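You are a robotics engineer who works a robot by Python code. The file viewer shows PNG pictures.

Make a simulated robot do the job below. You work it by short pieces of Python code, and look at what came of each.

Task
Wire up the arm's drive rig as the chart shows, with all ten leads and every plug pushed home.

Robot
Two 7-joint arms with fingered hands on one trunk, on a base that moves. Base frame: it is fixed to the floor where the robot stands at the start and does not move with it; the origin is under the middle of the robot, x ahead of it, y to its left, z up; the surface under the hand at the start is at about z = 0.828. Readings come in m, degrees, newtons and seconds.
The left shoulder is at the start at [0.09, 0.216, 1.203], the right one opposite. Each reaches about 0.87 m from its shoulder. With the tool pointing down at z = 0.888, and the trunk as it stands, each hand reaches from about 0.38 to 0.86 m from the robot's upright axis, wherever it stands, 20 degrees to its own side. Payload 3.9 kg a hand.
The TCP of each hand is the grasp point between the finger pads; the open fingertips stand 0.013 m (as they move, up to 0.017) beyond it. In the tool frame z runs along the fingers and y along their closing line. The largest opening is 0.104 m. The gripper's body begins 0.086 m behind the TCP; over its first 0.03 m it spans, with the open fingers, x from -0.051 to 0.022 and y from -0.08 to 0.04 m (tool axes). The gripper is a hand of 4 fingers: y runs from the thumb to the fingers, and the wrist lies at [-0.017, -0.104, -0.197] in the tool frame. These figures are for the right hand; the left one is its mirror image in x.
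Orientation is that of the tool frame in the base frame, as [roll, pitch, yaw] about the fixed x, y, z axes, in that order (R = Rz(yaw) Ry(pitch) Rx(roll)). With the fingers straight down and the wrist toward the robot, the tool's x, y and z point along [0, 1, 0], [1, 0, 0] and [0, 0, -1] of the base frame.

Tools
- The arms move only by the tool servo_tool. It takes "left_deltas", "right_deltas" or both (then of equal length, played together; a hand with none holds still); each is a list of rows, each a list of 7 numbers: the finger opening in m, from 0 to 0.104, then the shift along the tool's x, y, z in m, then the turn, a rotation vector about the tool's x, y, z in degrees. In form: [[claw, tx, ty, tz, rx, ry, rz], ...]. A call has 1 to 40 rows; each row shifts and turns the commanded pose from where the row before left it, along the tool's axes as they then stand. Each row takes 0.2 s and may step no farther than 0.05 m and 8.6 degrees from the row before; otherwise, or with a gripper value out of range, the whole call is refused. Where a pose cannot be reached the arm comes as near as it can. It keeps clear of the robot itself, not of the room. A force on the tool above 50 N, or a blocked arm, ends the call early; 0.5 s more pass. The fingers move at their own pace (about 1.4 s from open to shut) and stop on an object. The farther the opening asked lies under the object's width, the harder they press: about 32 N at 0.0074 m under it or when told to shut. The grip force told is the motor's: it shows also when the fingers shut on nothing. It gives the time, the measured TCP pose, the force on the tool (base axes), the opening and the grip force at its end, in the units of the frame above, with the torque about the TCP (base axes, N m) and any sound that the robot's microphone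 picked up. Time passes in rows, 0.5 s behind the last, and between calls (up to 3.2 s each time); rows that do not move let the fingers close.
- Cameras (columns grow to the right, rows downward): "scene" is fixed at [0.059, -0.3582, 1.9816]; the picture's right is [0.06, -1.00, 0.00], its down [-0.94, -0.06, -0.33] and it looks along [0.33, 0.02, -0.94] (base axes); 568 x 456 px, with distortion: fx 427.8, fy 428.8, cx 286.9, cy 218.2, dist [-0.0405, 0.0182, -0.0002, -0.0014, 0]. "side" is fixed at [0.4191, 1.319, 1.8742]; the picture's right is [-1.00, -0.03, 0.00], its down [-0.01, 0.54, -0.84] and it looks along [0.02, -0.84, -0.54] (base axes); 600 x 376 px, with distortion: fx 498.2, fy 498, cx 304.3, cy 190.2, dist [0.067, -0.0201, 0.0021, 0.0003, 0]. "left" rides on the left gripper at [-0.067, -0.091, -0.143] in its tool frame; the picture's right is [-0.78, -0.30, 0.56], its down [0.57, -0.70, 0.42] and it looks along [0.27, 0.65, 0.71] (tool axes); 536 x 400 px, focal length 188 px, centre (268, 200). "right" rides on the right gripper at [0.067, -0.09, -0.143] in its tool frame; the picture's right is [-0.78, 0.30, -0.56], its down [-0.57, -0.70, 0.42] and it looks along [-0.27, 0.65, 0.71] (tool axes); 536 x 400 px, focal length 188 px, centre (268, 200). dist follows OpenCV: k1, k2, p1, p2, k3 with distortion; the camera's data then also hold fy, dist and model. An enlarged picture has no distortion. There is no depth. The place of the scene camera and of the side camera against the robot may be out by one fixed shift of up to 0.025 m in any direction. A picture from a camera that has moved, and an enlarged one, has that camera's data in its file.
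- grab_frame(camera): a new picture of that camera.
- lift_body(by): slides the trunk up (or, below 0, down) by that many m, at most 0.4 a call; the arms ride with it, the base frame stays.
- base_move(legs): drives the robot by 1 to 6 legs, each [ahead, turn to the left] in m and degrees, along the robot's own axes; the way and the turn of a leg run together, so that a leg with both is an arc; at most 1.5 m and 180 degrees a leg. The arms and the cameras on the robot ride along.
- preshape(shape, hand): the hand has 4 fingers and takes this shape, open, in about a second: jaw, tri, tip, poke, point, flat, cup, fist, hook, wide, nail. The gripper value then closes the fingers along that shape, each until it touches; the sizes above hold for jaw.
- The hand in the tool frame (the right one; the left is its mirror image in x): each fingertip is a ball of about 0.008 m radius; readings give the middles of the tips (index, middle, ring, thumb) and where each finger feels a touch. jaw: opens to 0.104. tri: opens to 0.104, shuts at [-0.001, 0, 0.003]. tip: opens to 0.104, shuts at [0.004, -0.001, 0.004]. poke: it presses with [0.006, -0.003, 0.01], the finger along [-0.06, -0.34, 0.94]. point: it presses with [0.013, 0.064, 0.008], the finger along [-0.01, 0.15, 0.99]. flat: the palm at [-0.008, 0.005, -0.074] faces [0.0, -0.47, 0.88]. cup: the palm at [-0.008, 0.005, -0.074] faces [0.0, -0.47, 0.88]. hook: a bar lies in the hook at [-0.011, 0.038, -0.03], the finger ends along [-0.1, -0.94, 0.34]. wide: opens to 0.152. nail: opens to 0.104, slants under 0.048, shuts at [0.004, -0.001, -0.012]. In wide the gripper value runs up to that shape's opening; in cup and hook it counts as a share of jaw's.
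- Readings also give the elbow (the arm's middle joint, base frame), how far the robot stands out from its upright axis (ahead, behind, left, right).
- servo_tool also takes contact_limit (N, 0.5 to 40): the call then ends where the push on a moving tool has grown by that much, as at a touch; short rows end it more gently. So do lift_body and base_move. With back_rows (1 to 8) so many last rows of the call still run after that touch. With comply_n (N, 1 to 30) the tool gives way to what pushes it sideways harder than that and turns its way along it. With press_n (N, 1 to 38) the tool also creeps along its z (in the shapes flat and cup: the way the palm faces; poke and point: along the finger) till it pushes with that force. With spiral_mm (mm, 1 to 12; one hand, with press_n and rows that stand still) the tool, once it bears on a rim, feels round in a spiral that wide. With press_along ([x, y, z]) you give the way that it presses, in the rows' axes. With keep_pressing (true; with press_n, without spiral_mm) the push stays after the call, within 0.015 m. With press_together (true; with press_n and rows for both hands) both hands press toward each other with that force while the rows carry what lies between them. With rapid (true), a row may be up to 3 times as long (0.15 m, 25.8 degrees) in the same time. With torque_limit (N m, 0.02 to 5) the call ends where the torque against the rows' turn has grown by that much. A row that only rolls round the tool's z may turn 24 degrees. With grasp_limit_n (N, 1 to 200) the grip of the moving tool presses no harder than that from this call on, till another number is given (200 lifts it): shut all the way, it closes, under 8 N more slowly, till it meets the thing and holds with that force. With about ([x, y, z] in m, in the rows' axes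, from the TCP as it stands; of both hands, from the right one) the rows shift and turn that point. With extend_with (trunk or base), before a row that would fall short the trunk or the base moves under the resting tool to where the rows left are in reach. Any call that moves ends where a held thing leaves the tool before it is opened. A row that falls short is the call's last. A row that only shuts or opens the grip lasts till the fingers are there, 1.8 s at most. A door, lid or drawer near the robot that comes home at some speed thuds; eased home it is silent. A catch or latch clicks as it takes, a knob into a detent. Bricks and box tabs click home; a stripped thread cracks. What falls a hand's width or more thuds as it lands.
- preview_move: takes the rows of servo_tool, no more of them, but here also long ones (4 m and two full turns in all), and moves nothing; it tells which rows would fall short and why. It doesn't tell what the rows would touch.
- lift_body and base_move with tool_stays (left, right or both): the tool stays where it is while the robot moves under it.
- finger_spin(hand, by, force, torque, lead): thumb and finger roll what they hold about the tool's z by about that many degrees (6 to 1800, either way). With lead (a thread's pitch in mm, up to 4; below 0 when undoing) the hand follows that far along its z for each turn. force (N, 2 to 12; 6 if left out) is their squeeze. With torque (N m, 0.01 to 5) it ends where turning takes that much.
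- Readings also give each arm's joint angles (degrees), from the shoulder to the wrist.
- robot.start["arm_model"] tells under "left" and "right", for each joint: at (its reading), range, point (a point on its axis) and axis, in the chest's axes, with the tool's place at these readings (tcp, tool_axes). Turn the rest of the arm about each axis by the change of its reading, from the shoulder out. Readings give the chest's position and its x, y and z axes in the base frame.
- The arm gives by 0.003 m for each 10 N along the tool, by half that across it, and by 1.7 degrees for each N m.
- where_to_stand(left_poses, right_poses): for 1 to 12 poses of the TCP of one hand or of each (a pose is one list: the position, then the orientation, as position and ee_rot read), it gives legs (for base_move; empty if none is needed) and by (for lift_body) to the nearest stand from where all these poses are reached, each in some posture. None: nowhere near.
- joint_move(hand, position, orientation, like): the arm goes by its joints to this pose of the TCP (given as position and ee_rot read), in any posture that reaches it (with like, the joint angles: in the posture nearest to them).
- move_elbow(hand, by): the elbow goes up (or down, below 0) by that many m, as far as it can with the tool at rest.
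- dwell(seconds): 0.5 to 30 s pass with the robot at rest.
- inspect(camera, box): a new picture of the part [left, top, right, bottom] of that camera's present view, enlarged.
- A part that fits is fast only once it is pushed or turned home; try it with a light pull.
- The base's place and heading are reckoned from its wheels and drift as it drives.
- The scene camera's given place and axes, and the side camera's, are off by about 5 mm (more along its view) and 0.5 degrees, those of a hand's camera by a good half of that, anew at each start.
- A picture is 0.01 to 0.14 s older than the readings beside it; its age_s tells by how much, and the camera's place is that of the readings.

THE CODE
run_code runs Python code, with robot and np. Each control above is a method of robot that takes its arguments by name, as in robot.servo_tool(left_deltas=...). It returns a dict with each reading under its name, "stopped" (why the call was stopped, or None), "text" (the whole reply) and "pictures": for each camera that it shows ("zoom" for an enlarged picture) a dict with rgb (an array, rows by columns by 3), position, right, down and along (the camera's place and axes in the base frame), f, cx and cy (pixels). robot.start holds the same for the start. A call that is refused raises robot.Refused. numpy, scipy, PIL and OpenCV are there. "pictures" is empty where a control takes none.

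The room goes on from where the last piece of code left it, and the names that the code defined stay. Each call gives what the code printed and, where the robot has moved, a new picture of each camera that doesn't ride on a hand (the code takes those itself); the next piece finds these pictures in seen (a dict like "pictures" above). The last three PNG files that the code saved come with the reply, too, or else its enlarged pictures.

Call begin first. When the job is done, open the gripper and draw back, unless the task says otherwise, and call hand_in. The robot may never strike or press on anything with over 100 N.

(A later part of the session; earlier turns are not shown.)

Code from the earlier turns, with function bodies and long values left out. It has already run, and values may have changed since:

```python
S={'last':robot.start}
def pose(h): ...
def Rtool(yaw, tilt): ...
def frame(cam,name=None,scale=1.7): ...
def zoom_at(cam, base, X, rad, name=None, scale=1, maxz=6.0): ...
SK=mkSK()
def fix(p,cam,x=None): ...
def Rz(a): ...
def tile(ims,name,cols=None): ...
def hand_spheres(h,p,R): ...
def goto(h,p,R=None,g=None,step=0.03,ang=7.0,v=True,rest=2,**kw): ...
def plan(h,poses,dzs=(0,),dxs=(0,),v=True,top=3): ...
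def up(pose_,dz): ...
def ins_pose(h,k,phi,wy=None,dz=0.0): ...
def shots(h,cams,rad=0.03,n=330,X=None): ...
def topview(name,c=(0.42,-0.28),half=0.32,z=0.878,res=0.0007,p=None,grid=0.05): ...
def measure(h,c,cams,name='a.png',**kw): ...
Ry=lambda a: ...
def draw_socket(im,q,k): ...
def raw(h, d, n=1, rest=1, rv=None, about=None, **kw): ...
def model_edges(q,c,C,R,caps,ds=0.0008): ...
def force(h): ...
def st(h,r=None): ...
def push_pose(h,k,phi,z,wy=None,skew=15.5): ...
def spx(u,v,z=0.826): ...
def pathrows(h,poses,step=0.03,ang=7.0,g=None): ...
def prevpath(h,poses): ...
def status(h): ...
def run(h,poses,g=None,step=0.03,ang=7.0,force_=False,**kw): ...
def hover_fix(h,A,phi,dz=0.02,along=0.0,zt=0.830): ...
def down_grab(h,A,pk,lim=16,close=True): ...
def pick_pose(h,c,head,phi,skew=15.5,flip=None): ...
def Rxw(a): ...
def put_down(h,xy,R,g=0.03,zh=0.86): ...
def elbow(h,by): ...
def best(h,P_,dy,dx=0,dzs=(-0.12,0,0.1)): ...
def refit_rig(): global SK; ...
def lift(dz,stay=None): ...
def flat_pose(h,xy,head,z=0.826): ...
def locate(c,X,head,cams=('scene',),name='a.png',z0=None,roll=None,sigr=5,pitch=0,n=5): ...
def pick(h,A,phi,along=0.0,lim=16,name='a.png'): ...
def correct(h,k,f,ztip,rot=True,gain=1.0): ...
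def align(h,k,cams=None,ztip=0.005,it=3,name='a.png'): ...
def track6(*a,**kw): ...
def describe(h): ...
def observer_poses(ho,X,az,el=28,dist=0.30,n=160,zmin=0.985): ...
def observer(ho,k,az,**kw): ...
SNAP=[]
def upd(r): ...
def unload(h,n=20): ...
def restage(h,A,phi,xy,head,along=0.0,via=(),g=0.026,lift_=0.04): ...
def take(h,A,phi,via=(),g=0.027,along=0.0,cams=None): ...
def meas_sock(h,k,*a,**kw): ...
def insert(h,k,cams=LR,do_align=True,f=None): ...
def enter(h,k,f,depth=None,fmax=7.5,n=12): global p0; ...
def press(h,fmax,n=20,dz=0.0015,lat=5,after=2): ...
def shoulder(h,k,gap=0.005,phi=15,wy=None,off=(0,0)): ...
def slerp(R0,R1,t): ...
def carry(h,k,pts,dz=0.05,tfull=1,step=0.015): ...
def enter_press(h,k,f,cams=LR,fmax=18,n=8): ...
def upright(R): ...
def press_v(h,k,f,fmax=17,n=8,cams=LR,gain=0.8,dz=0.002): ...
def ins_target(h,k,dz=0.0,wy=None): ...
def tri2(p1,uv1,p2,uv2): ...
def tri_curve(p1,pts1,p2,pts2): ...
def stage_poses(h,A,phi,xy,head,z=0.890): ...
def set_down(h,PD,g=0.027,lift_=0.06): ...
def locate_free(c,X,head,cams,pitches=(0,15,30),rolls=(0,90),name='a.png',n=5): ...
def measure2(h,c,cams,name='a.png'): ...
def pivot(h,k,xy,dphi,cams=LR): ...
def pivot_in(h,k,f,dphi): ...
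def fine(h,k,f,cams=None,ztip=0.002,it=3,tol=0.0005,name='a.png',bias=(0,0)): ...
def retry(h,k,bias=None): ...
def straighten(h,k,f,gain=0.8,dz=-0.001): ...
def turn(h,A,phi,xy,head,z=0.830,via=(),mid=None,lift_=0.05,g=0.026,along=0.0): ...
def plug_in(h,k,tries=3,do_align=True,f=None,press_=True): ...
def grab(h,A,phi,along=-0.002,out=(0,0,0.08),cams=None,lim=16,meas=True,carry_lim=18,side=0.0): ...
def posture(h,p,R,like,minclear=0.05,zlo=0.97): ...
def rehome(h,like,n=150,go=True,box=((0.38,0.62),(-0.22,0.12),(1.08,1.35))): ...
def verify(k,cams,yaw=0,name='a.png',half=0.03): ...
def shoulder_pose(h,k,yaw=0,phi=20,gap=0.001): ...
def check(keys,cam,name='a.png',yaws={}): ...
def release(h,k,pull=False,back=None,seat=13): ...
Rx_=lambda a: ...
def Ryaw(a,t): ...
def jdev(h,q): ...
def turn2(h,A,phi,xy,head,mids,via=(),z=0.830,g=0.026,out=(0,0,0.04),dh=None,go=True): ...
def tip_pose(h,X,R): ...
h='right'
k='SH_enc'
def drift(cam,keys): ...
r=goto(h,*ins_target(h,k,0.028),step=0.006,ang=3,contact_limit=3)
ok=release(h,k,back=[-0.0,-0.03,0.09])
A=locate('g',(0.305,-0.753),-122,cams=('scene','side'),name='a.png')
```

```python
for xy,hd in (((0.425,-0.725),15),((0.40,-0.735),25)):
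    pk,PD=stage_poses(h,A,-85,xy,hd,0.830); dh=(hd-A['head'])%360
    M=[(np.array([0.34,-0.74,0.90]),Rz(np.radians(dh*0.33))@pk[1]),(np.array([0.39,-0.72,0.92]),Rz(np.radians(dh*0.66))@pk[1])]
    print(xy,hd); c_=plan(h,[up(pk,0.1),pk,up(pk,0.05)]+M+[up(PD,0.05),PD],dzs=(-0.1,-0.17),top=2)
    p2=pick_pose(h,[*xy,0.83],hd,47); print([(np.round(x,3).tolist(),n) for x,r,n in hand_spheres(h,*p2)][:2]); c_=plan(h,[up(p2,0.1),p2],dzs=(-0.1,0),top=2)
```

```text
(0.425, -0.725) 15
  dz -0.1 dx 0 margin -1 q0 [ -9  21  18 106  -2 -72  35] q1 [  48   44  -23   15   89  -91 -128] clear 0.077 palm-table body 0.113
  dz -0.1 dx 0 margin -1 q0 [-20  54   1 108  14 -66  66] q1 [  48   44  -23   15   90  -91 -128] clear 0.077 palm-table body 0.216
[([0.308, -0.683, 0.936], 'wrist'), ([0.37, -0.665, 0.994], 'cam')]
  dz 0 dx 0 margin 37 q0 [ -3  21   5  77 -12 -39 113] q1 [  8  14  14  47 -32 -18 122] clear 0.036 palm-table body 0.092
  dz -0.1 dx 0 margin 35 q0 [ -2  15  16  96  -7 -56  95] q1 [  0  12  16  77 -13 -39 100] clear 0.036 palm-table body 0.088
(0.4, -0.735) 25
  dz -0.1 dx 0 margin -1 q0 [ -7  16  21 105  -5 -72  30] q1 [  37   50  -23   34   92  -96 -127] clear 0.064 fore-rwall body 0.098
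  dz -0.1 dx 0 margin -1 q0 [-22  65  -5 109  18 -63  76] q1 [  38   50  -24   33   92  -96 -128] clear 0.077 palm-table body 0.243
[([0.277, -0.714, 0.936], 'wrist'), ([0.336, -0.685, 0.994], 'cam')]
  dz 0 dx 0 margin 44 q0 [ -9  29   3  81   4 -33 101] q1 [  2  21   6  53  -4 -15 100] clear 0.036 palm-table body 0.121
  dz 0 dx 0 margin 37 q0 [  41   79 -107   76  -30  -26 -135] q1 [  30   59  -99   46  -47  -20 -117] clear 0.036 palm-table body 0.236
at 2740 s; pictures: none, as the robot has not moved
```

```python
p,R=pose('left'); run('left',[(p+[-0.06,0.08,0.16],R)])
p,R=pose('right'); run('right',[(np.array([0.28,-0.55,1.16]),R)])
r=upd(robot.base_move(legs=[[0.12,0]])); print(r['stopped'],S['last']['chest position'],S['last']['chest axes'][0])
lift(-0.10)
drift('left',['SH_mot','D1_enc'])
for phi in (-85,-70):
  for xy,hd in (((0.425,-0.725),20),):
    pk,PD=stage_poses(h,A,phi,xy,hd,0.830); dh=(hd-A['head'])%360
    M=[(np.array([0.34,-0.74,0.90]),Rz(np.radians(dh*0.33))@pk[1]),(np.array([0.39,-0.72,0.92]),Rz(np.radians(dh*0.66))@pk[1])]
    print(phi,xy,hd,[(np.round(x,3).tolist(),n) for x,r,n in hand_spheres(h,*pk)][:2]); c_=plan(h,[up(pk,0.1),pk,up(pk,0.05)]+M+[up(PD,0.05),PD],dzs=(0,0.05),top=2)
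    prevpath(h,[(np.array([0.34,-0.72,1.03]),pk[1]),up(pk,0.1),pk,up(pk,0.05)]+M+[up(PD,0.05),PD])
```

```text
preview: every row is in reach
l p=[0.4123, -0.1577, 1.1798] F=[-0.63, 0.34, 0.47] w=0.0305 gf=0.0 q=[23, 62, -48, 109, -36, 16, 57]    err mm [ 0.1 -1.3 -0.3] deg 0.3
   margin 34 clear 0.293 cam-motors elbow [0.0672, 0.2622, 1.2917]
preview: every row is in reach
r p=[0.2787, -0.5524, 1.1593] F=[-0.14, 0.36, 0.01] w=0.03 gf=0.0 q=[-64, 78, 19, 123, -1, 27, 14]    err mm [-1.3 -2.4 -0.7] deg 0.4
   margin 2 clear 0.200 upper-rwall elbow [-0.1823, -0.6857, 1.429]
None [-0.0046, -0.1959, 1.4214] [0.9999, -0.0133, 0.0]
chest z 1.3225 L [0.5302, -0.1593, 1.0796] R [0.3973, -0.5528, 1.0596] None
left D1_enc [-2.   1.3 -2. ] 0.34
-85 (0.425, -0.725) 20 [([0.254, -0.712, 0.976], 'wrist'), ([0.301, -0.639, 0.967], 'cam')]
  dz 0 dx 0 margin 21 q0 [-29  16  23 121   3 -67  32] q1 [  22   53  -14   44   95  -91 -125] clear 0.067 fore-rwall body 0.076
  dz 0 dx 0 margin -1 q0 [ 24 117 -93 122  -4 -38 141] q1 [ -63  144    6   60 -140  -69  169] clear 0.077 palm-table body 0.279
preview: every row is in reach
-70 (0.425, -0.725) 20 [([0.275, -0.681, 0.969], 'wrist'), ([0.319, -0.612, 0.937], 'cam')]
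  dz 0 dx 0 margin 20 q0 [-23   7  20 118 -20 -68  25] q1 [  13   54   -6   49  103  -88 -136] clear 0.050 fore-rwall body 0.053
  dz 0 dx 0 margin 16 q0 [-40  54   2 121  -3 -71  71] q1 [ 22  61 -57  27 -32  82  17] clear 0.050 fore-rwall body 0.212
preview: every row is in reach
at 2749 s; pictures: scene, side, 4477_zoom.png
```

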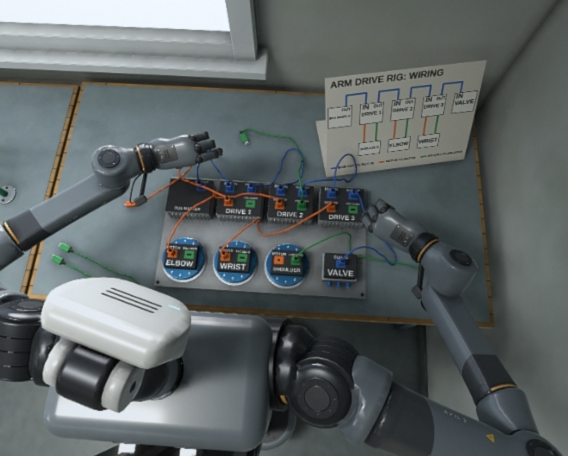

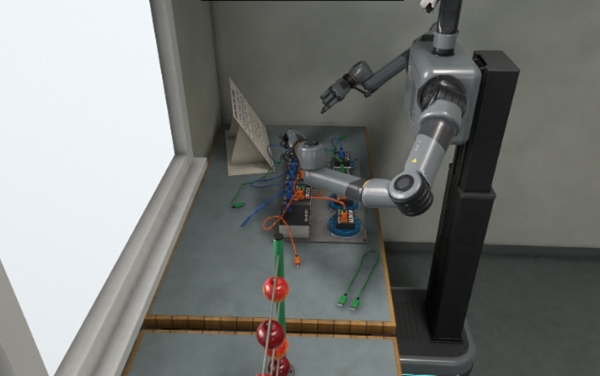

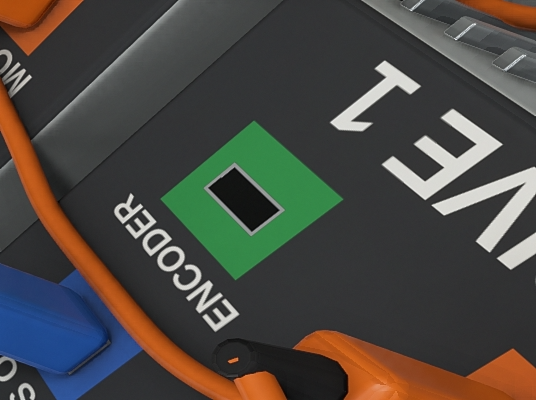

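```python
pk,PD=stage_poses(h,A,-85,(0.425,-0.725),20,0.830)
elbow(h,-0.15)
ok=run(h,[(np.array([0.36,-0.68,1.03]),slerp(pose(h)[1],pk[1],0.6))]); elbow(h,-0.05)
ok=ok and turn2(h,A,-85,(0.425,-0.725),20,[(0.34,-0.74,0.90,0.33),(0.39,-0.72,0.92,0.66)],via=[up(pk,0.14)],g=0.03); print(ok)
tile(shots(h,[h,'side','scene'],rad=0.09,n=430),'a.png')
```

```text
elbow [-0.0977, -0.6223, 1.177] [-41, 46, 22, 115, -59, 48, 58] None
preview: every row is in reach
r p=[0.3599, -0.6798, 1.0308] F=[0.13, -0.05, -0.1] w=0.03 gf=0.1 q=[-51, 42, 36, 124, -123, 32, 168]    err mm [-0.1  0.2  0.8] deg 0.1
   margin 3 clear 0.221 cam-motors elbow [-0.1396, -0.6007, 1.2032]
elbow [-0.1357, -0.572, 1.1643] [-46, 33, 37, 124, -122, 38, 159] None
preview: right hand would fall short: row 4, 5, 6 (row 4: joint 5, 7 at its end (1 is at the shoulder); short by 0.035 m and 1.0 degrees; another posture of the arm reaches the last pose; with extend_with the robot looks for a place from which the rows are in reach)
False
at 2754 s; pictures: scene, side, a.png
```

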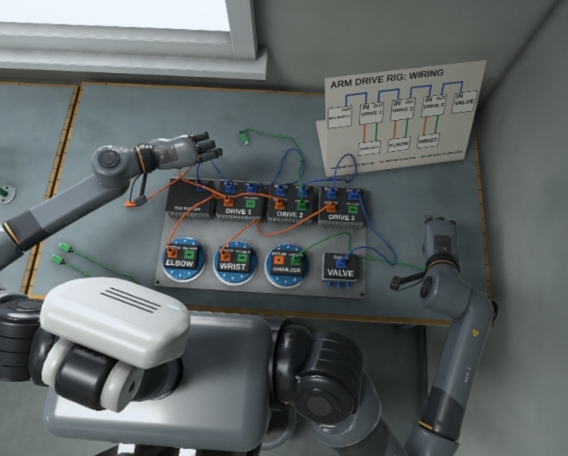

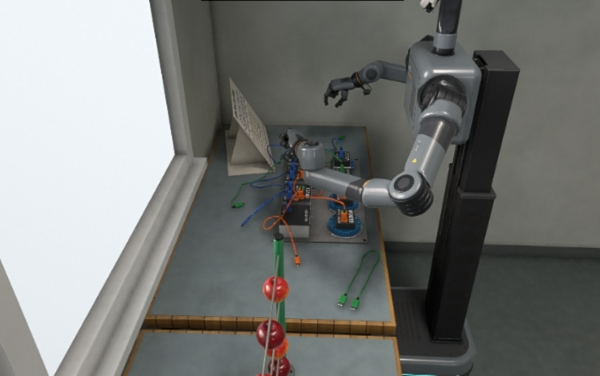

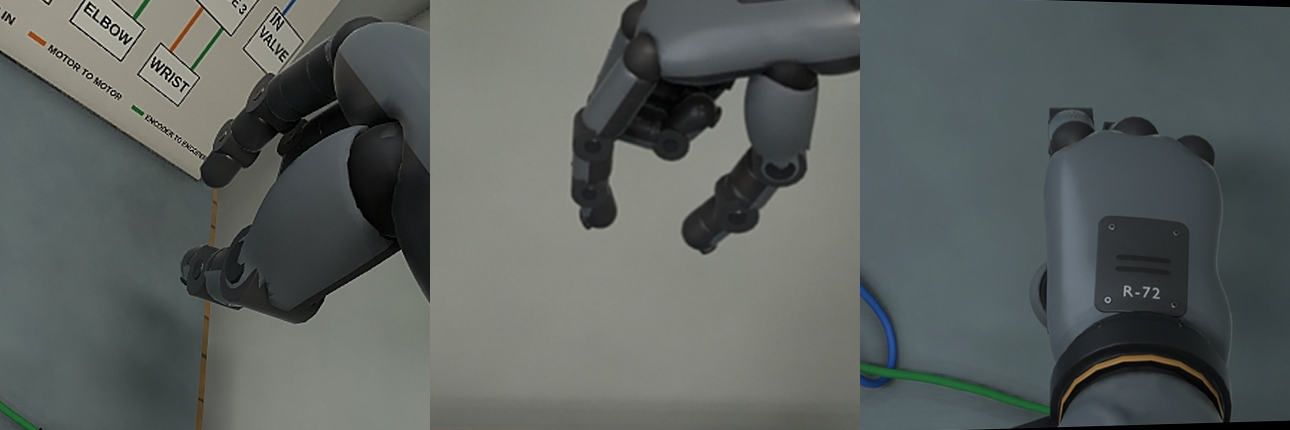

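```python
ok=False
for X in ([0.36,-0.74,1.0],[0.38,-0.74,1.03],[0.40,-0.72,1.05]):
    try: ok=posture(h,X,pk[1],[-25,25,20,122,5,-70,35],zlo=0.96)
    except robot.Refused as e_: print(e_)
    if ok: break
if ok: ok=turn2(h,A,-85,(0.425,-0.725),20,[(0.34,-0.74,0.90,0.33),(0.39,-0.72,0.92,0.66)],via=[up(pk,0.12)],g=0.03); print(ok)
tile(shots(h,[h,'side','scene'],rad=0.09,n=430),'a.png')
```

```text
[-21.  24.  20. 125.   4. -82.  37.] e 0.0000 m 19 (np.float64(0.07900144006166591), 'tcp-rwall') body 0.136 lo 1.000
r p=[0.3599, -0.74, 1.0004] F=[0.4, -0.9, 0.5] w=0.03 gf=0.1 q=[-20, 23, 20, 125, 3, -81, 36]    elbow [-0.0199, -0.5426, 1.0703]
   margin 19 clear 0.165 palm-rwall elbow [-0.0199, -0.5426, 1.0703]
preview: every row is in reach
preview: every row is in reach
r p=[0.3046, -0.7623, 0.9024] F=[0.64, -0.49, -0.52] w=0.0314 gf=0.1 q=[-29, 15, 20, 117, 0, -62, 33]    err mm [ 0.  -0.1 -1. ] deg 0.1
   margin 27 clear 0.144 palm-rwall elbow [-0.0678, -0.4976, 1.0718]
hand camera sees plug shifted by [ 2.8 -0.7  0. ] score 74
settled err mm [-0.6  0.1 -0.2]
r p=[0.3068, -0.7605, 0.8348] F=[0.5, 0.1, 1.1] w=0.0286 gf=0.1 q=[-27, 13, 17, 105, -4, -52, 35] STOP stopped in row 13 (right hand): the force on the tool changed by as much as was asked; the  [' [-, -, -, [0.003, -0.0266, 0.0132]]'] err mm [0.2 2.2 6.8] deg 0.5
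tips [0.8308 0.8308]
[0.0083, 0.0093, 0.0042] [-0.0038, -0.0178, 0.0017]
r p=[0.305, -0.7627, 0.8721] F=[0.8, -0.2, -0.6] w=0.0102 gf=15.8 q=[-29, 15, 19, 112, -1, -57, 34]   [' [[0.0057, 0.0051, 0.0037], -, -, [0.0006, -0.0128, 0.0029]]'] err mm [-0.7 -0.5 -0.7] deg 0.0
preview: every row is in reach
r p=[0.4269, -0.7243, 0.8642] F=[0.37, 0.02, -0.37] w=0.0103 gf=18.0 q=[17, 55, -8, 53, 94, -94, -119]   [' [[0.0056, 0.0045, 0.0036], -, -, [0.0011, -0.0119, 0.0026]]'] err mm [-1.8  0.1  0.2] deg 0.4
   margin 21 clear 0.066 fore-rwall elbow [0.162, -0.6502, 1.1736]
r p=[0.4292, -0.7243, 0.8337] F=[0.3, -0.4, 0.2] w=0.0103 gf=18.2 q=[21, 51, -11, 44, 92, -92, -124] STOP stopped in row 9 (right hand): the force on the tool changed by as much as was asked; the   [' [[0.0059, 0.0054, 0.0044], -, -, [0.0019, -0.0123, 0.0033]]'] err mm [ 0.5  0.1 11.7] deg 0.2
True
at 2790 s; pictures: scene, side, a.png
```

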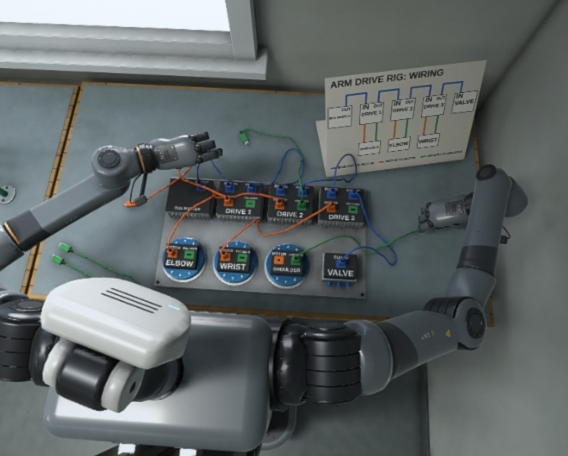

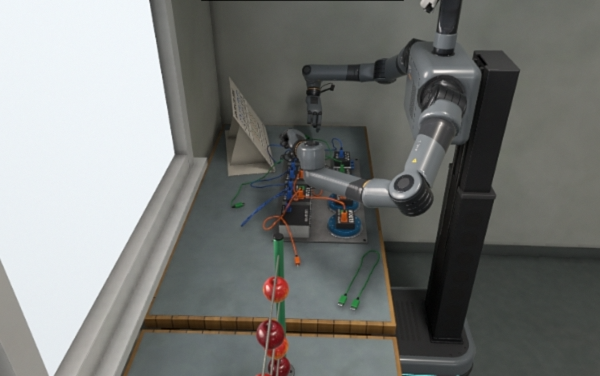

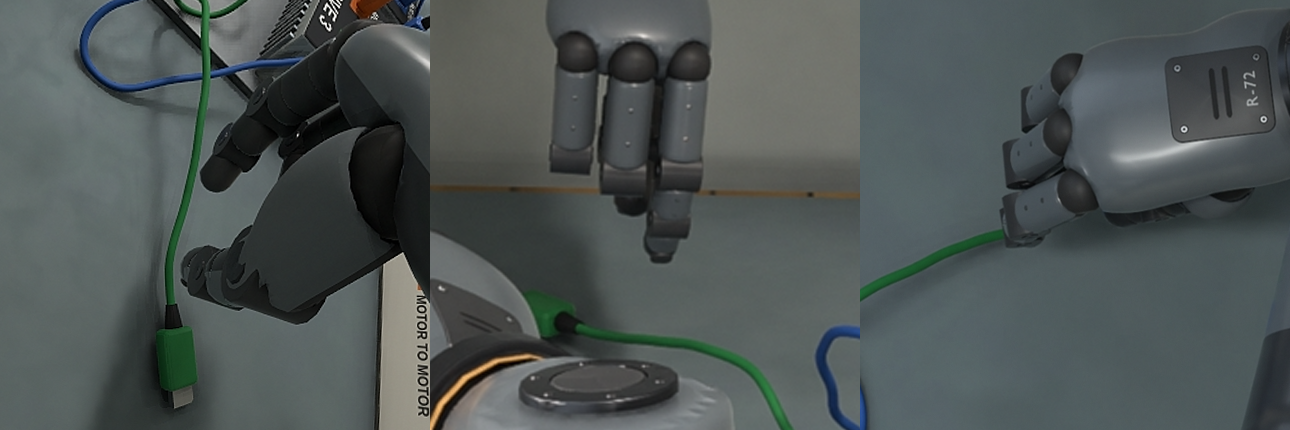

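```python
p,R=pose(h); run(h,[(p+[0,0.02,0.07],R),(np.array([0.52,-0.60,1.10]),Rtool(20,0)@Rx_(0))])
z_=fix(zoom_at('scene',fix(frame('scene'),'scene'),[0.42,-0.62,0.83],0.24),'scene'); topview('b.png',(0.42,-0.62),0.26,0.822,0.0006,p=z_)
z2=zoom_at('right',fix(frame('right'),'right'),[0.42,-0.70,0.83],0.15,'c.png',2)
```

```text
preview: every row is in reach
r p=[0.5203, -0.5991, 1.1007] F=[0.67, 0.05, -0.27] w=0.0268 gf=0.1 q=[-1, 73, 5, 116, 74, -63, 2]    err mm [0.3 0.9 0.7] deg 0.2
   margin 28 clear 0.186 upper-rwall elbow [0.082, -0.6977, 1.2401]
at 2794 s; pictures: scene, side, b.png, c.png
```

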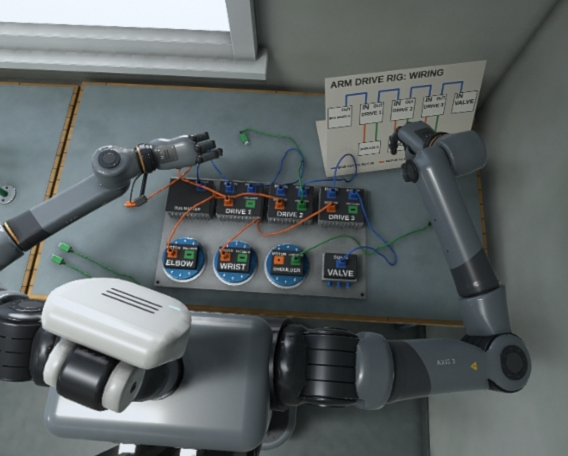

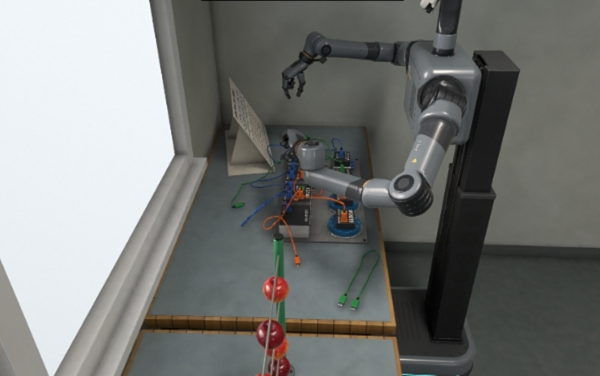

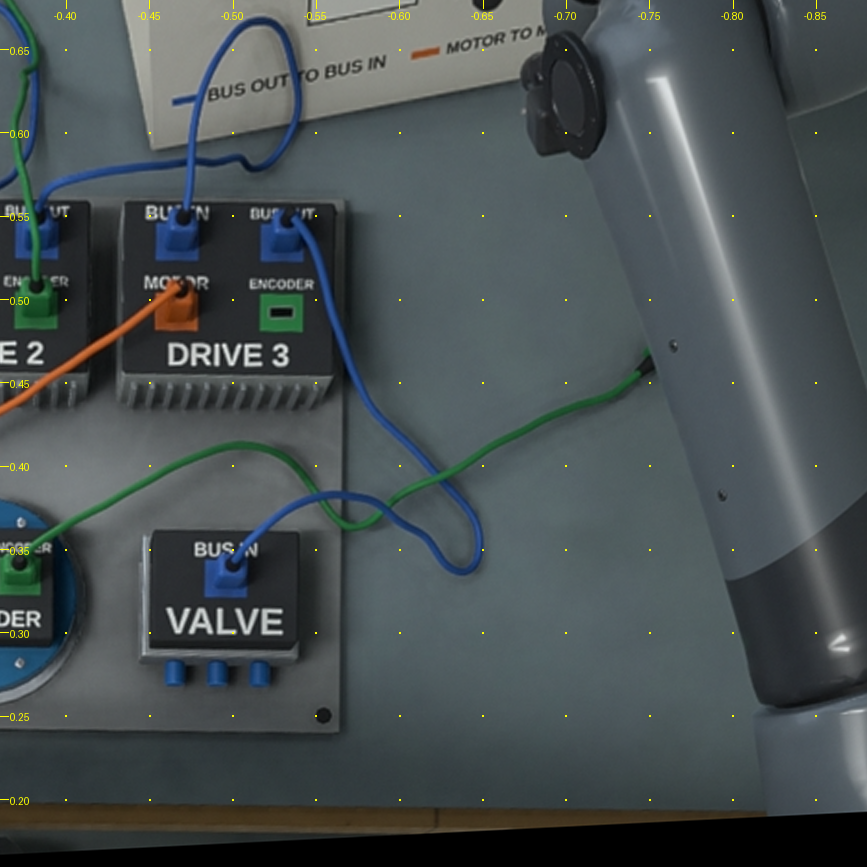

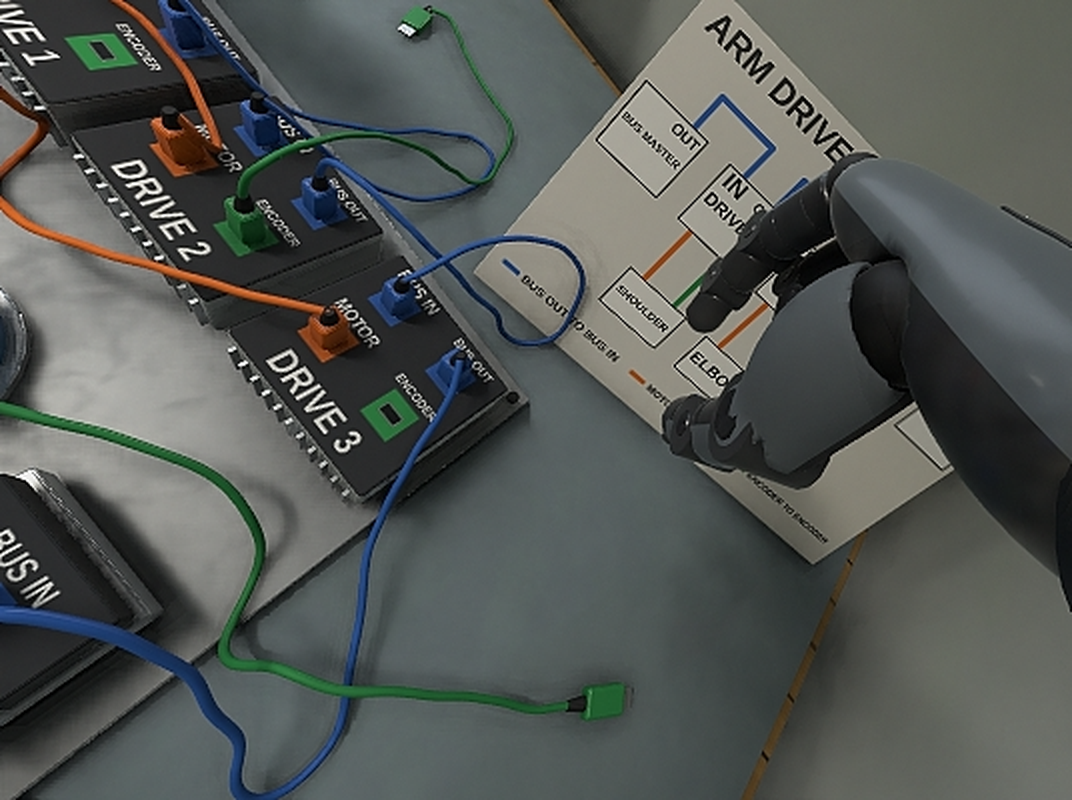

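```python
A=locate('g',(0.472,-0.766),-52,cams=('right','side'),name='a.png'); A['col']='g'; k='D1_enc'
I=ins_pose(h,k,47)
for xy,hd in ((A['c'][:2],A['head']),((0.55,-0.72),-30),((0.56,-0.70),-15)):
    pk=pick_pose(h,[*xy,0.830],hd,47); print(xy,hd,[(np.round(x,3).tolist(),n) for x,r,n in hand_spheres(h,*pk)][:2])
    c_=plan(h,[up(pk,0.1),pk,up(pk,0.1)],dzs=(-0.07,0,0.07),top=4)
```

```text
roll 0 score 90;  roll 90 score 50; -> g [ 0.4718 -0.7617  0.8252] head -49.8 pitch -8.0 bank -0.8 roll 0 ['right', 'side'] off [-0.  -0.1  0.   0. ]
[ 0.4718 -0.7617] -49.837120998999914 [([0.46, -0.638, 0.936], 'wrist'), ([0.503, -0.687, 0.994], 'cam')]
  dz 0 dx 0 margin 35 q0 [  66   74 -103   79 -119   79   21] q1 [  66   75 -102   79 -119   80   21] clear 0.036 palm-table body 0.243
  dz 0.07 dx 0 margin 38 q0 [  59   65 -102   67 -120   74   23] q1 [  60   65 -103   67 -119   74   23] clear 0.036 palm-table body 0.209
  dz 0 dx 0 margin 31 q0 [  58   77 -101   98   54  -84 -141] q1 [  57   77 -100   98   54  -84 -141] clear 0.036 palm-table body 0.249
  dz 0.07 dx 0 margin 31 q0 [  49   68  -98   86   50  -80 -140] q1 [  50   68  -98   86   51  -80 -140] clear 0.036 palm-table body 0.215
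(0.55, -0.72) -30 [([0.496, -0.607, 0.936], 'wrist'), ([0.554, -0.639, 0.994], 'cam')]
  dz 0 dx 0 margin 36 q0 [  70   69 -104   78 -126   72   12] q1 [  70   69 -104   78 -126   72   12] clear 0.035 wrist-drives body 0.235
  dz -0.07 dx 0 margin 36 q0 [  75   78 -100   87 -125   78    7] q1 [  75   78 -100   87 -125   78    7] clear 0.035 wrist-drives body 0.253
  dz 0.07 dx 0 margin 35 q0 [  62   60 -103   66 -128   67   14] q1 [  64   59 -105   66 -127   66   14] clear 0.035 wrist-drives body 0.198
  dz 0.07 dx 0 margin 24 q0 [  55   63 -105   83   42  -72 -148] q1 [  55   63 -104   83   42  -72 -148] clear 0.035 wrist-drives body 0.204
(0.56, -0.7) -15 [([0.479, -0.605, 0.936], 'wrist'), ([0.543, -0.621, 0.994], 'cam')]
  dz -0.07 dx 0 margin 26 q0 [  72   83  -98   94 -133   71    0] q1 [  72   83  -98   94 -133   71    0] clear 0.033 wrist-drives body 0.260
  dz 0 dx 0 margin 24 q0 [  65   74  -98   86 -137   67    5] q1 [  67   74 -101   86 -136   66    6] clear 0.033 wrist-drives body 0.244
  dz -0.07 dx 0 margin 25 q0 [ 13   3  16  94 -39 -79 120] q1 [ 13   2  16  94 -39 -79 119] clear 0.033 wrist-drives body 0.041
  dz 0 dx 0 margin 23 q0 [ 10   1  16  85 -41 -70 127] q1 [ 11   0  17  85 -42 -69 126] clear 0.033 wrist-drives body 0.035
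at 2794 s; pictures: a.png
```

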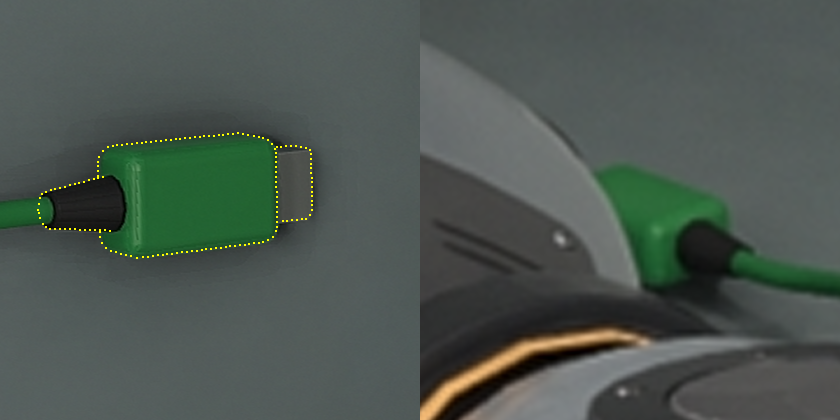

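```python
lift(0.05)
pk=pick_pose(h,[*A['c'][:2],0.830],A['head'],47)
ok=False
for P_ in [up(pk,0.25),(np.array([0.47,-0.72,1.08]),pk[1]),(np.array([0.48,-0.68,1.10]),pk[1])]:
    try: ok=posture(h,P_[0],P_[1],[65,80,-100,105,58,-90,-141])
    except robot.Refused as e_: print(e_)
    if ok: break
path=[up(pk,0.12),pk,up(pk,0.08),(np.array([0.47,-0.66,1.05]),slerp(pk[1],I[1],0.35)),(np.array([0.45,-0.50,1.14]),slerp(pk[1],I[1],0.7)),(np.array([0.46,-0.32,1.12]),I[1]),up(I,0.1),I]
if ok: prevpath(h,path)
c_=plan(h,path,dzs=(0,),top=3)
```

```text
chest z 1.3719 L [0.5301, -0.1595, 1.1292] R [0.5211, -0.599, 1.1505] None
[  67.   89.  -99.  110.   58.  -92. -146.] e 0.0000 m 23 (np.float64(0.14291185952391988), 'tcp-rwall') body 0.277 lo 1.064
r p=[0.4687, -0.7571, 1.0801] F=[-0.5, 0.3, -0.7] w=0.0268 gf=0.1 q=[62, 88, -94, 109, 57, -92, -146]    elbow [0.189, -0.6852, 1.4108]
   margin 23 clear 0.198 upper-rwall elbow [0.189, -0.6852, 1.4108]
preview: right hand would fall short: row 14 (row 14: the arm would meet the robot's body; short by 0.042 m and 10.0 degrees; another posture of the arm reaches the last pose; with extend_with the robot looks for a place from which the rows are in reach)
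  dz 0 dx 0 margin 9 q0 [  60   70  -99   73 -121   77   22] q1 [ 13  44 -64  92 -76 -12  66] clear 0.030 cam-motors body 0.121
  dz 0 dx 0 margin -1 q0 [  54   72 -100   92   52  -81 -140] q1 [ -2  33 -51  96 -38  -7   9] clear 0.036 palm-table body 0.223
  dz 0 dx 0 margin -1 q0 [ 19  -4  34  72 -60 -78 151] q1 [ 154  -20  144  141    1 -112  152] clear 0.076 palm-table body 0.025
at 2799 s; pictures: scene, side
```

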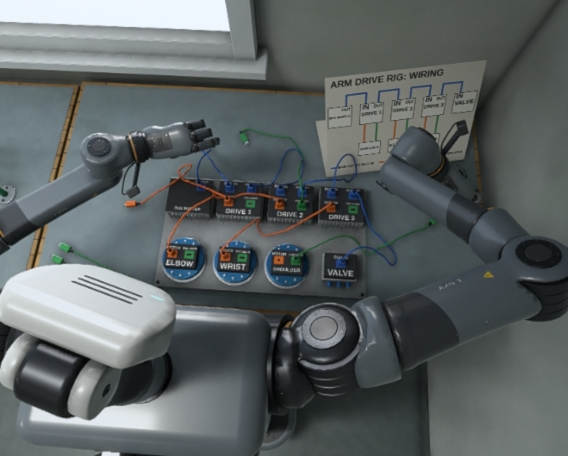

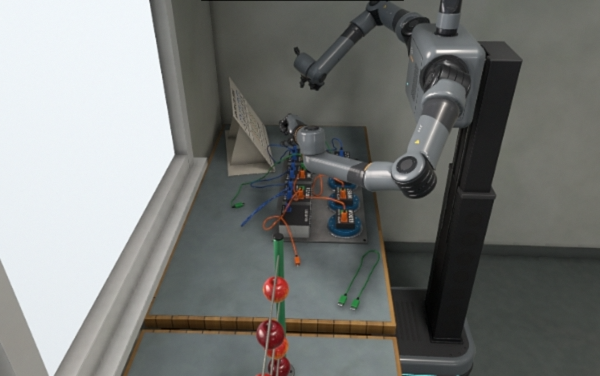

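```python
ok=observer('left',k,112,el=30); print(ok)
X=SK[k]+[0,0,0.012]; tile(shots('left',['left'],rad=0.04,n=450,X=X),'a.png')
for pts in ([(0.52,-0.70,1.0,0.35),(0.56,-0.56,1.08,0.7),(0.54,-0.36,1.08,1)],[(0.48,-0.73,0.97,0.3),(0.50,-0.68,1.02,0.65),(0.52,-0.55,1.08,1),(0.50,-0.36,1.08,1)]):
    path=[up(pk,0.12),pk,up(pk,0.08)]+[(np.array(x[:3]),slerp(pk[1],I[1],x[3])) for x in pts]+[up(I,0.1),I]
    prevpath(h,path); c_=plan(h,path,dzs=(0,),top=2)
```

```text
preview: every row is in reach
l p=[0.5029, -0.1227, 1.0194] F=[-0.25, 0.41, 0.18] w=0.0305 gf=0.1 q=[8, 53, -43, 100, -36, 23, 43]    err mm [-3.   0.9  0.4] deg 0.4
   margin 43 clear 0.141 cam-motors elbow [0.1325, 0.244, 1.1897]
True
preview: every row is in reach
  dz 0 dx 0 margin 27 q0 [  62   70 -101   74 -120   77   22] q1 [ 12  44 -63  93 -73 -12  62] clear 0.030 cam-motors body 0.119
  dz 0 dx 0 margin -1 q0 [  54   73 -100   93   52  -82 -140] q1 [ -7  28 -47 101  -9 -12 -26] clear 0.036 palm-table body 0.225
preview: every row is in reach
  dz 0 dx 0 margin 12 q0 [  62   70 -101   74 -120   77   22] q1 [ -7  28 -46 102  -5 -12 -30] clear 0.030 cam-motors body 0.076
  dz 0 dx 0 margin -1 q0 [  55   73 -101   93   53  -82 -140] q1 [  58   48 -106  111  142   43 -116] clear 0.036 palm-table body 0.225
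at 2801 s; pictures: scene, side, a.png
```

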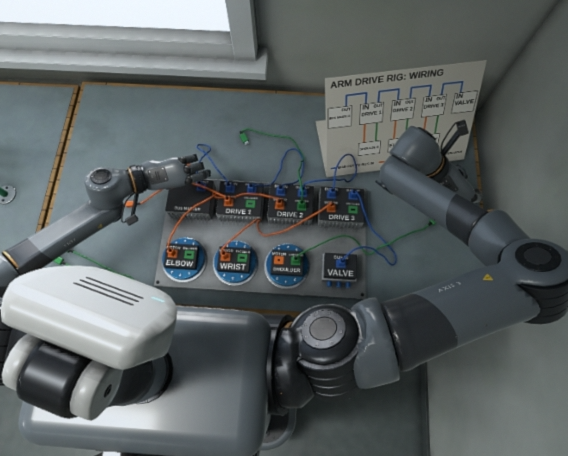

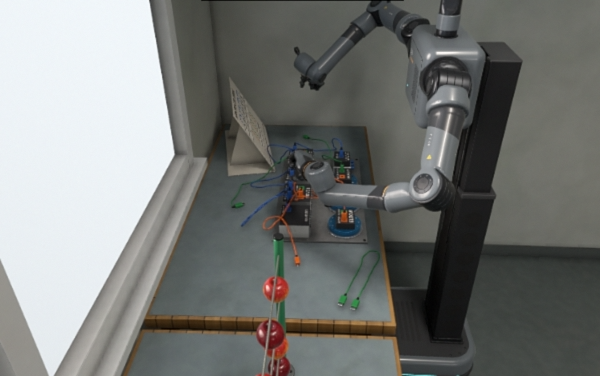

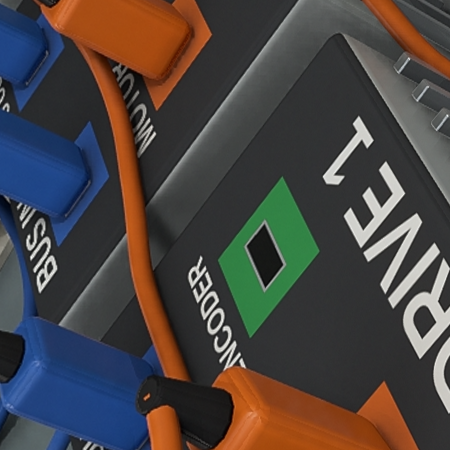

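```python
ok=run(h,[up(pk,0.07)],g=0.03,contact_limit=3,step=0.015)
if ok: ok=grab(h,A,47,along=-0.001,out=(0.0,0.02,0.09),cams=('right','side','scene')); print(ok)
print(S['last']['right_fingertips'])
```

```text
preview: every row is in reach
r p=[0.47, -0.7565, 0.8991] F=[0.14, 0.17, -0.49] w=0.0284 gf=0.1 q=[49, 65, -99, 83, 50, -78, -139]    err mm [ 1.2  0.6 -0.9] deg 0.3
   margin 32 clear 0.106 palm-table elbow [0.2346, -0.6487, 1.3004]
hand camera sees plug shifted by [2.9 1.  0. ] score 44
settled err mm [ 0.  -1.4  0.7]
r p=[0.4692, -0.7558, 0.8306] F=[0.6, -1.1, -0.4] w=0.0297 gf=0.1 q=[44, 53, -100, 66, 50, -72, -140] STOP stopped in row 13 (right hand): the force on the tool changed by as much as was asked; the  [' [[0.0048, 0.0229, 0.0123], -, -, -]'] err mm [-1.  -0.2  6.6] deg 0.2
tips [0.8296 0.8328]
[0.0077, 0.0123, 0.0038] [-0.0005, -0.0147, 0.0036]
r p=[0.4702, -0.7355, 0.9204] F=[-0.5, -0.1, -0.6] w=0.0101 gf=7.3 q=[49, 67, -96, 89, 50, -83, -138]   [' [[0.0058, 0.009, 0.0037], -, -, [-0.0004, -0.0077, 0.0028]]'] err mm [-1.7 -1.   0.2] deg 0.1
phi 46.4 slew -3.9 pinch [-2.9  1.1  9. ] | axis [ 0.697 -0.717 -0.006] width [ 0.716  0.695 -0.063] tip [ 0.4907 -0.7605  0.9113]
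True
[[0.008, 0.013, 0.0035], [-0.011, -0.0029, -0.0576], [-0.0298, -0.0037, -0.0647], [-0.0028, -0.0145, 0.0032]]
at 2824 s; pictures: scene, side, a.png
```

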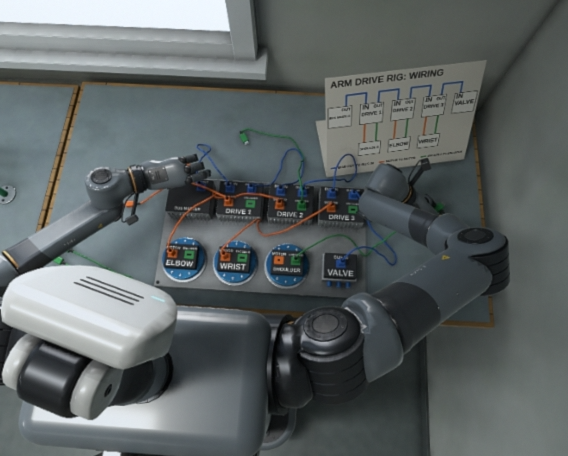

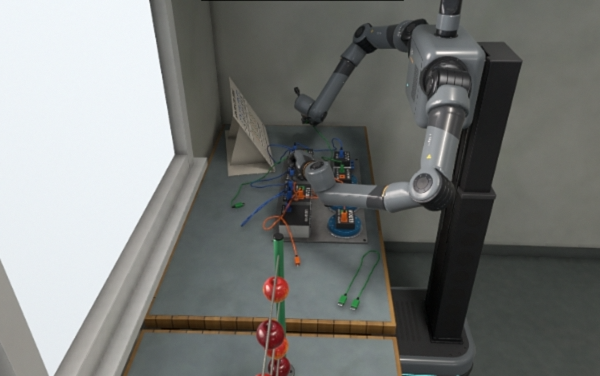

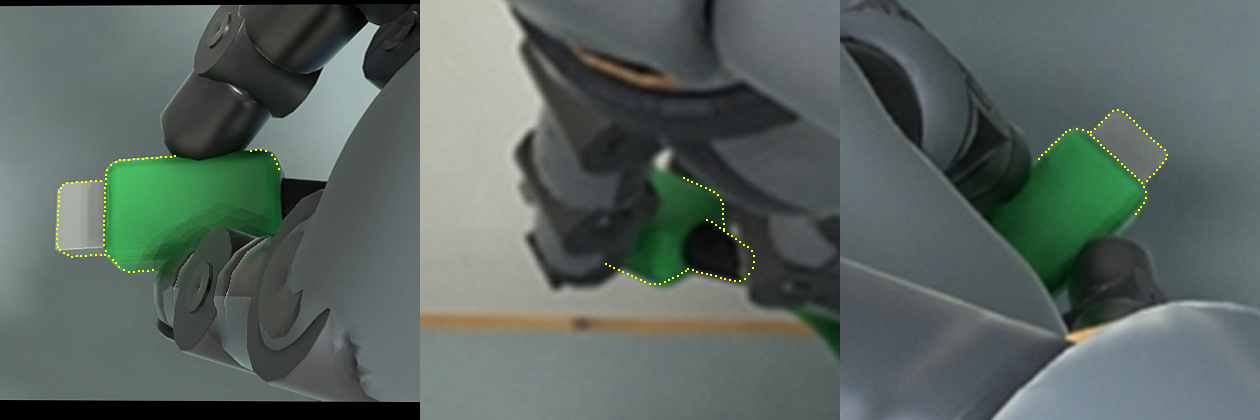

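```python
I=ins_target(h,k); p,R=pose(h)
pts=[(0.52,-0.69,1.0,0.35),(0.55,-0.56,1.09,0.7),(0.52,-0.38,1.11,1),(0.47,-0.28,1.07,1)]
P_=[(np.array(x[:3]),slerp(R,I[1],x[3])) for x in pts]+[ins_target(h,k,0.08)]
if prevpath(h,P_+[I]): ok=run(h,P_,step=0.012,ang=5,contact_limit=3); print(ok)
f=measure2(h,'g',('right','left'),'a.png'); print(S['last']['right_fingertips'])
I=ins_target(h,k); print([(np.round(x,3).tolist(),n) for x,r,n in hand_spheres(h,*I)][:2])
z2=zoom_at('left',fix(frame('left'),'left'),[0.40,-0.33,0.92],0.14,'b.png',2)
```

```text
preview: every row is in reach
preview: every row is in reach
r p=[0.4638, -0.2429, 0.9796] F=[0.35, 0.41, 0.22] w=0.0093 gf=8.5 q=[-10, 32, -45, 117, -9, -21, -21]   [' [[0.0057, 0.0089, 0.0039], -, -, [0.0, -0.0078, 0.0025]]'] err mm [-1.2 -0.  -1.7] deg 0.2
   margin 27 clear 0.109 cam-motors elbow [0.0318, -0.5564, 1.1176]
True
roll 0 score 101
roll 90 score 76
phi 73.0 slew -9.3 pinch [-1.4  0.8  7.8] | [[-0.45  0.04 -0.89]
 [-0.07 -1.   -0.01]
 [-0.89  0.06  0.45]]
[[0.008, 0.013, 0.0035], [-0.011, -0.0029, -0.0576], [-0.0298, -0.0037, -0.0647], [-0.0028, -0.0145, 0.0032]]
[([0.322, -0.311, 0.928], 'wrist'), ([0.299, -0.298, 0.845], 'cam')]
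at 2854 s; pictures: scene, side, a.png, b.png
```

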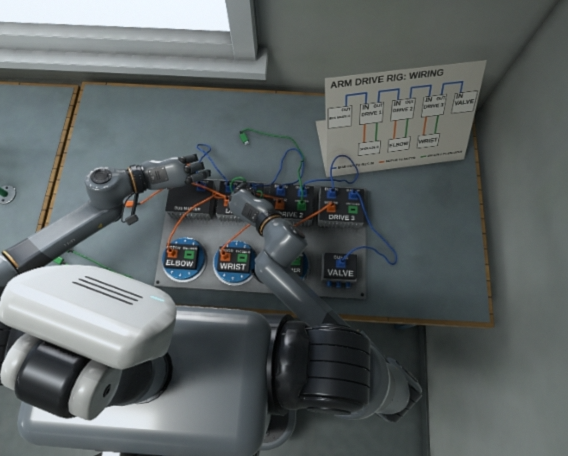

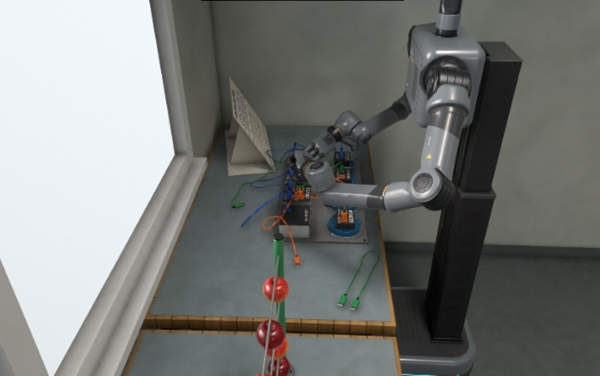

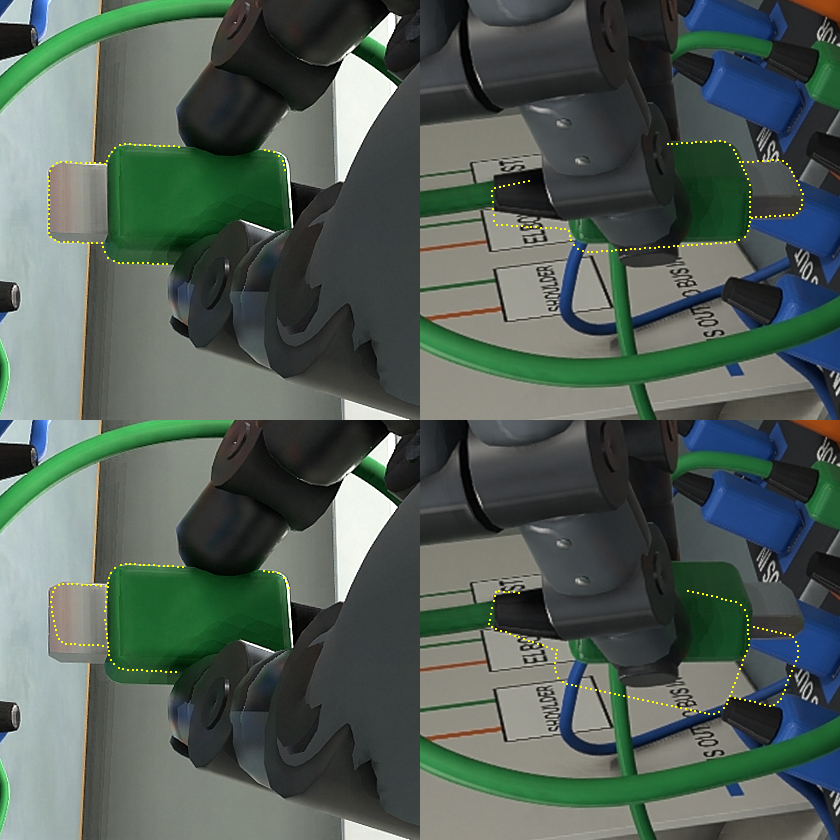

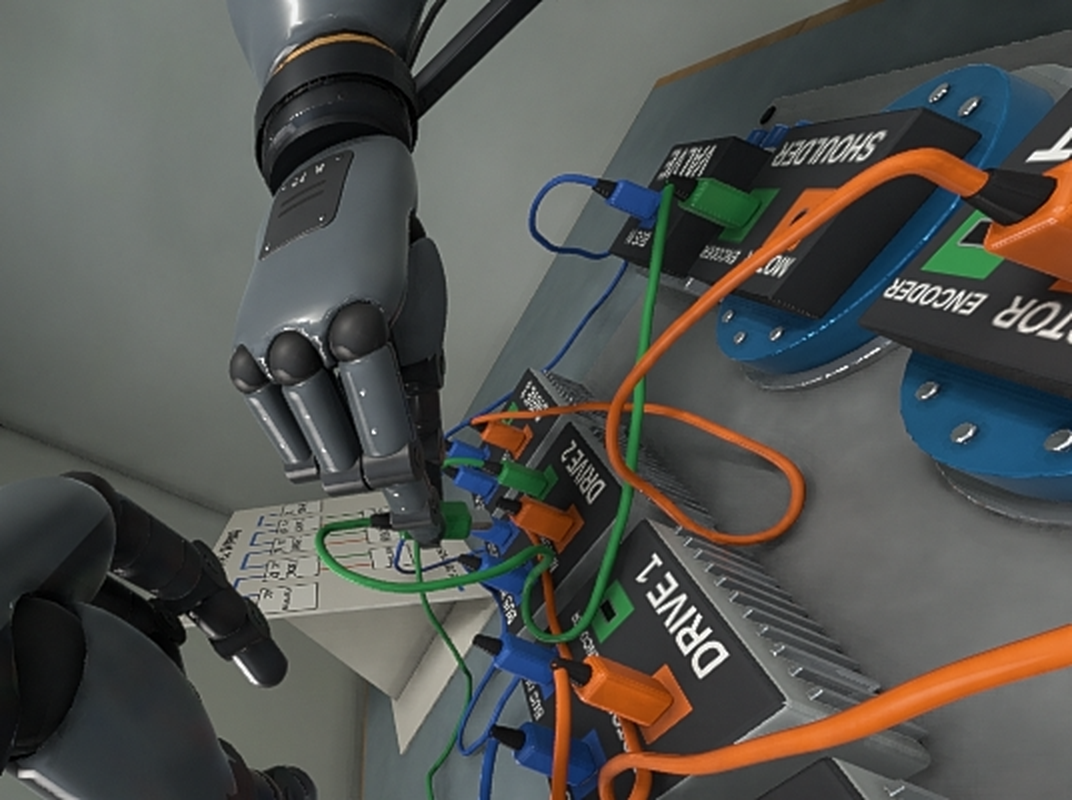

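```python
OBS_L=pose('left'); RI=pose(h)[1]
run('left',[(OBS_L[0]+[0,0.08,0.03],OBS_L[1])])
ok=run(h,[(np.array([0.44,-0.27,1.10]),RI)],step=0.015)
f=measure(h,'g',('right','left'),'a.png',n=8,jr=5,sigr=10)
z2=zoom_at('left',fix(frame('left'),'left'),[0.42,-0.28,0.98],0.16,'b.png',2)
z2=zoom_at('side',fix(frame('side'),'side'),[0.42,-0.28,0.98],0.18,'c.png',2)
```

```text
preview: every row is in reach
l p=[0.5025, -0.0442, 1.0507] F=[0.14, 0.41, 0.74] w=0.0305 gf=0.0 q=[1, 62, -34, 102, -30, 32, 42]    err mm [-0.7 -1.3  0.9] deg 0.0
   margin 42 clear 0.192 cam-motors elbow [0.1051, 0.2766, 1.2321]
preview: every row is in reach
r p=[0.4405, -0.271, 1.1016] F=[0.45, -0.2, -0.19] w=0.0093 gf=7.9 q=[-9, 46, -40, 141, -1, -35, -17]   [' [[0.0062, 0.0091, 0.0043], -, -, [0.0, -0.0081, 0.0032]]'] err mm [ 0.5 -1.   1.6] deg 0.0
   margin 3 clear 0.230 cam-motors elbow [0.0365, -0.6178, 1.1604]
phi 70.9 slew -7.9 pinch [-4.9  0.3  6.6] | axis [-0.413 -0.046 -0.91 ] width [ 0.041 -0.999  0.032] tip [ 0.4346 -0.2708  1.0672]
at 2857 s; pictures: scene, side, a.png, b.png, c.png
```

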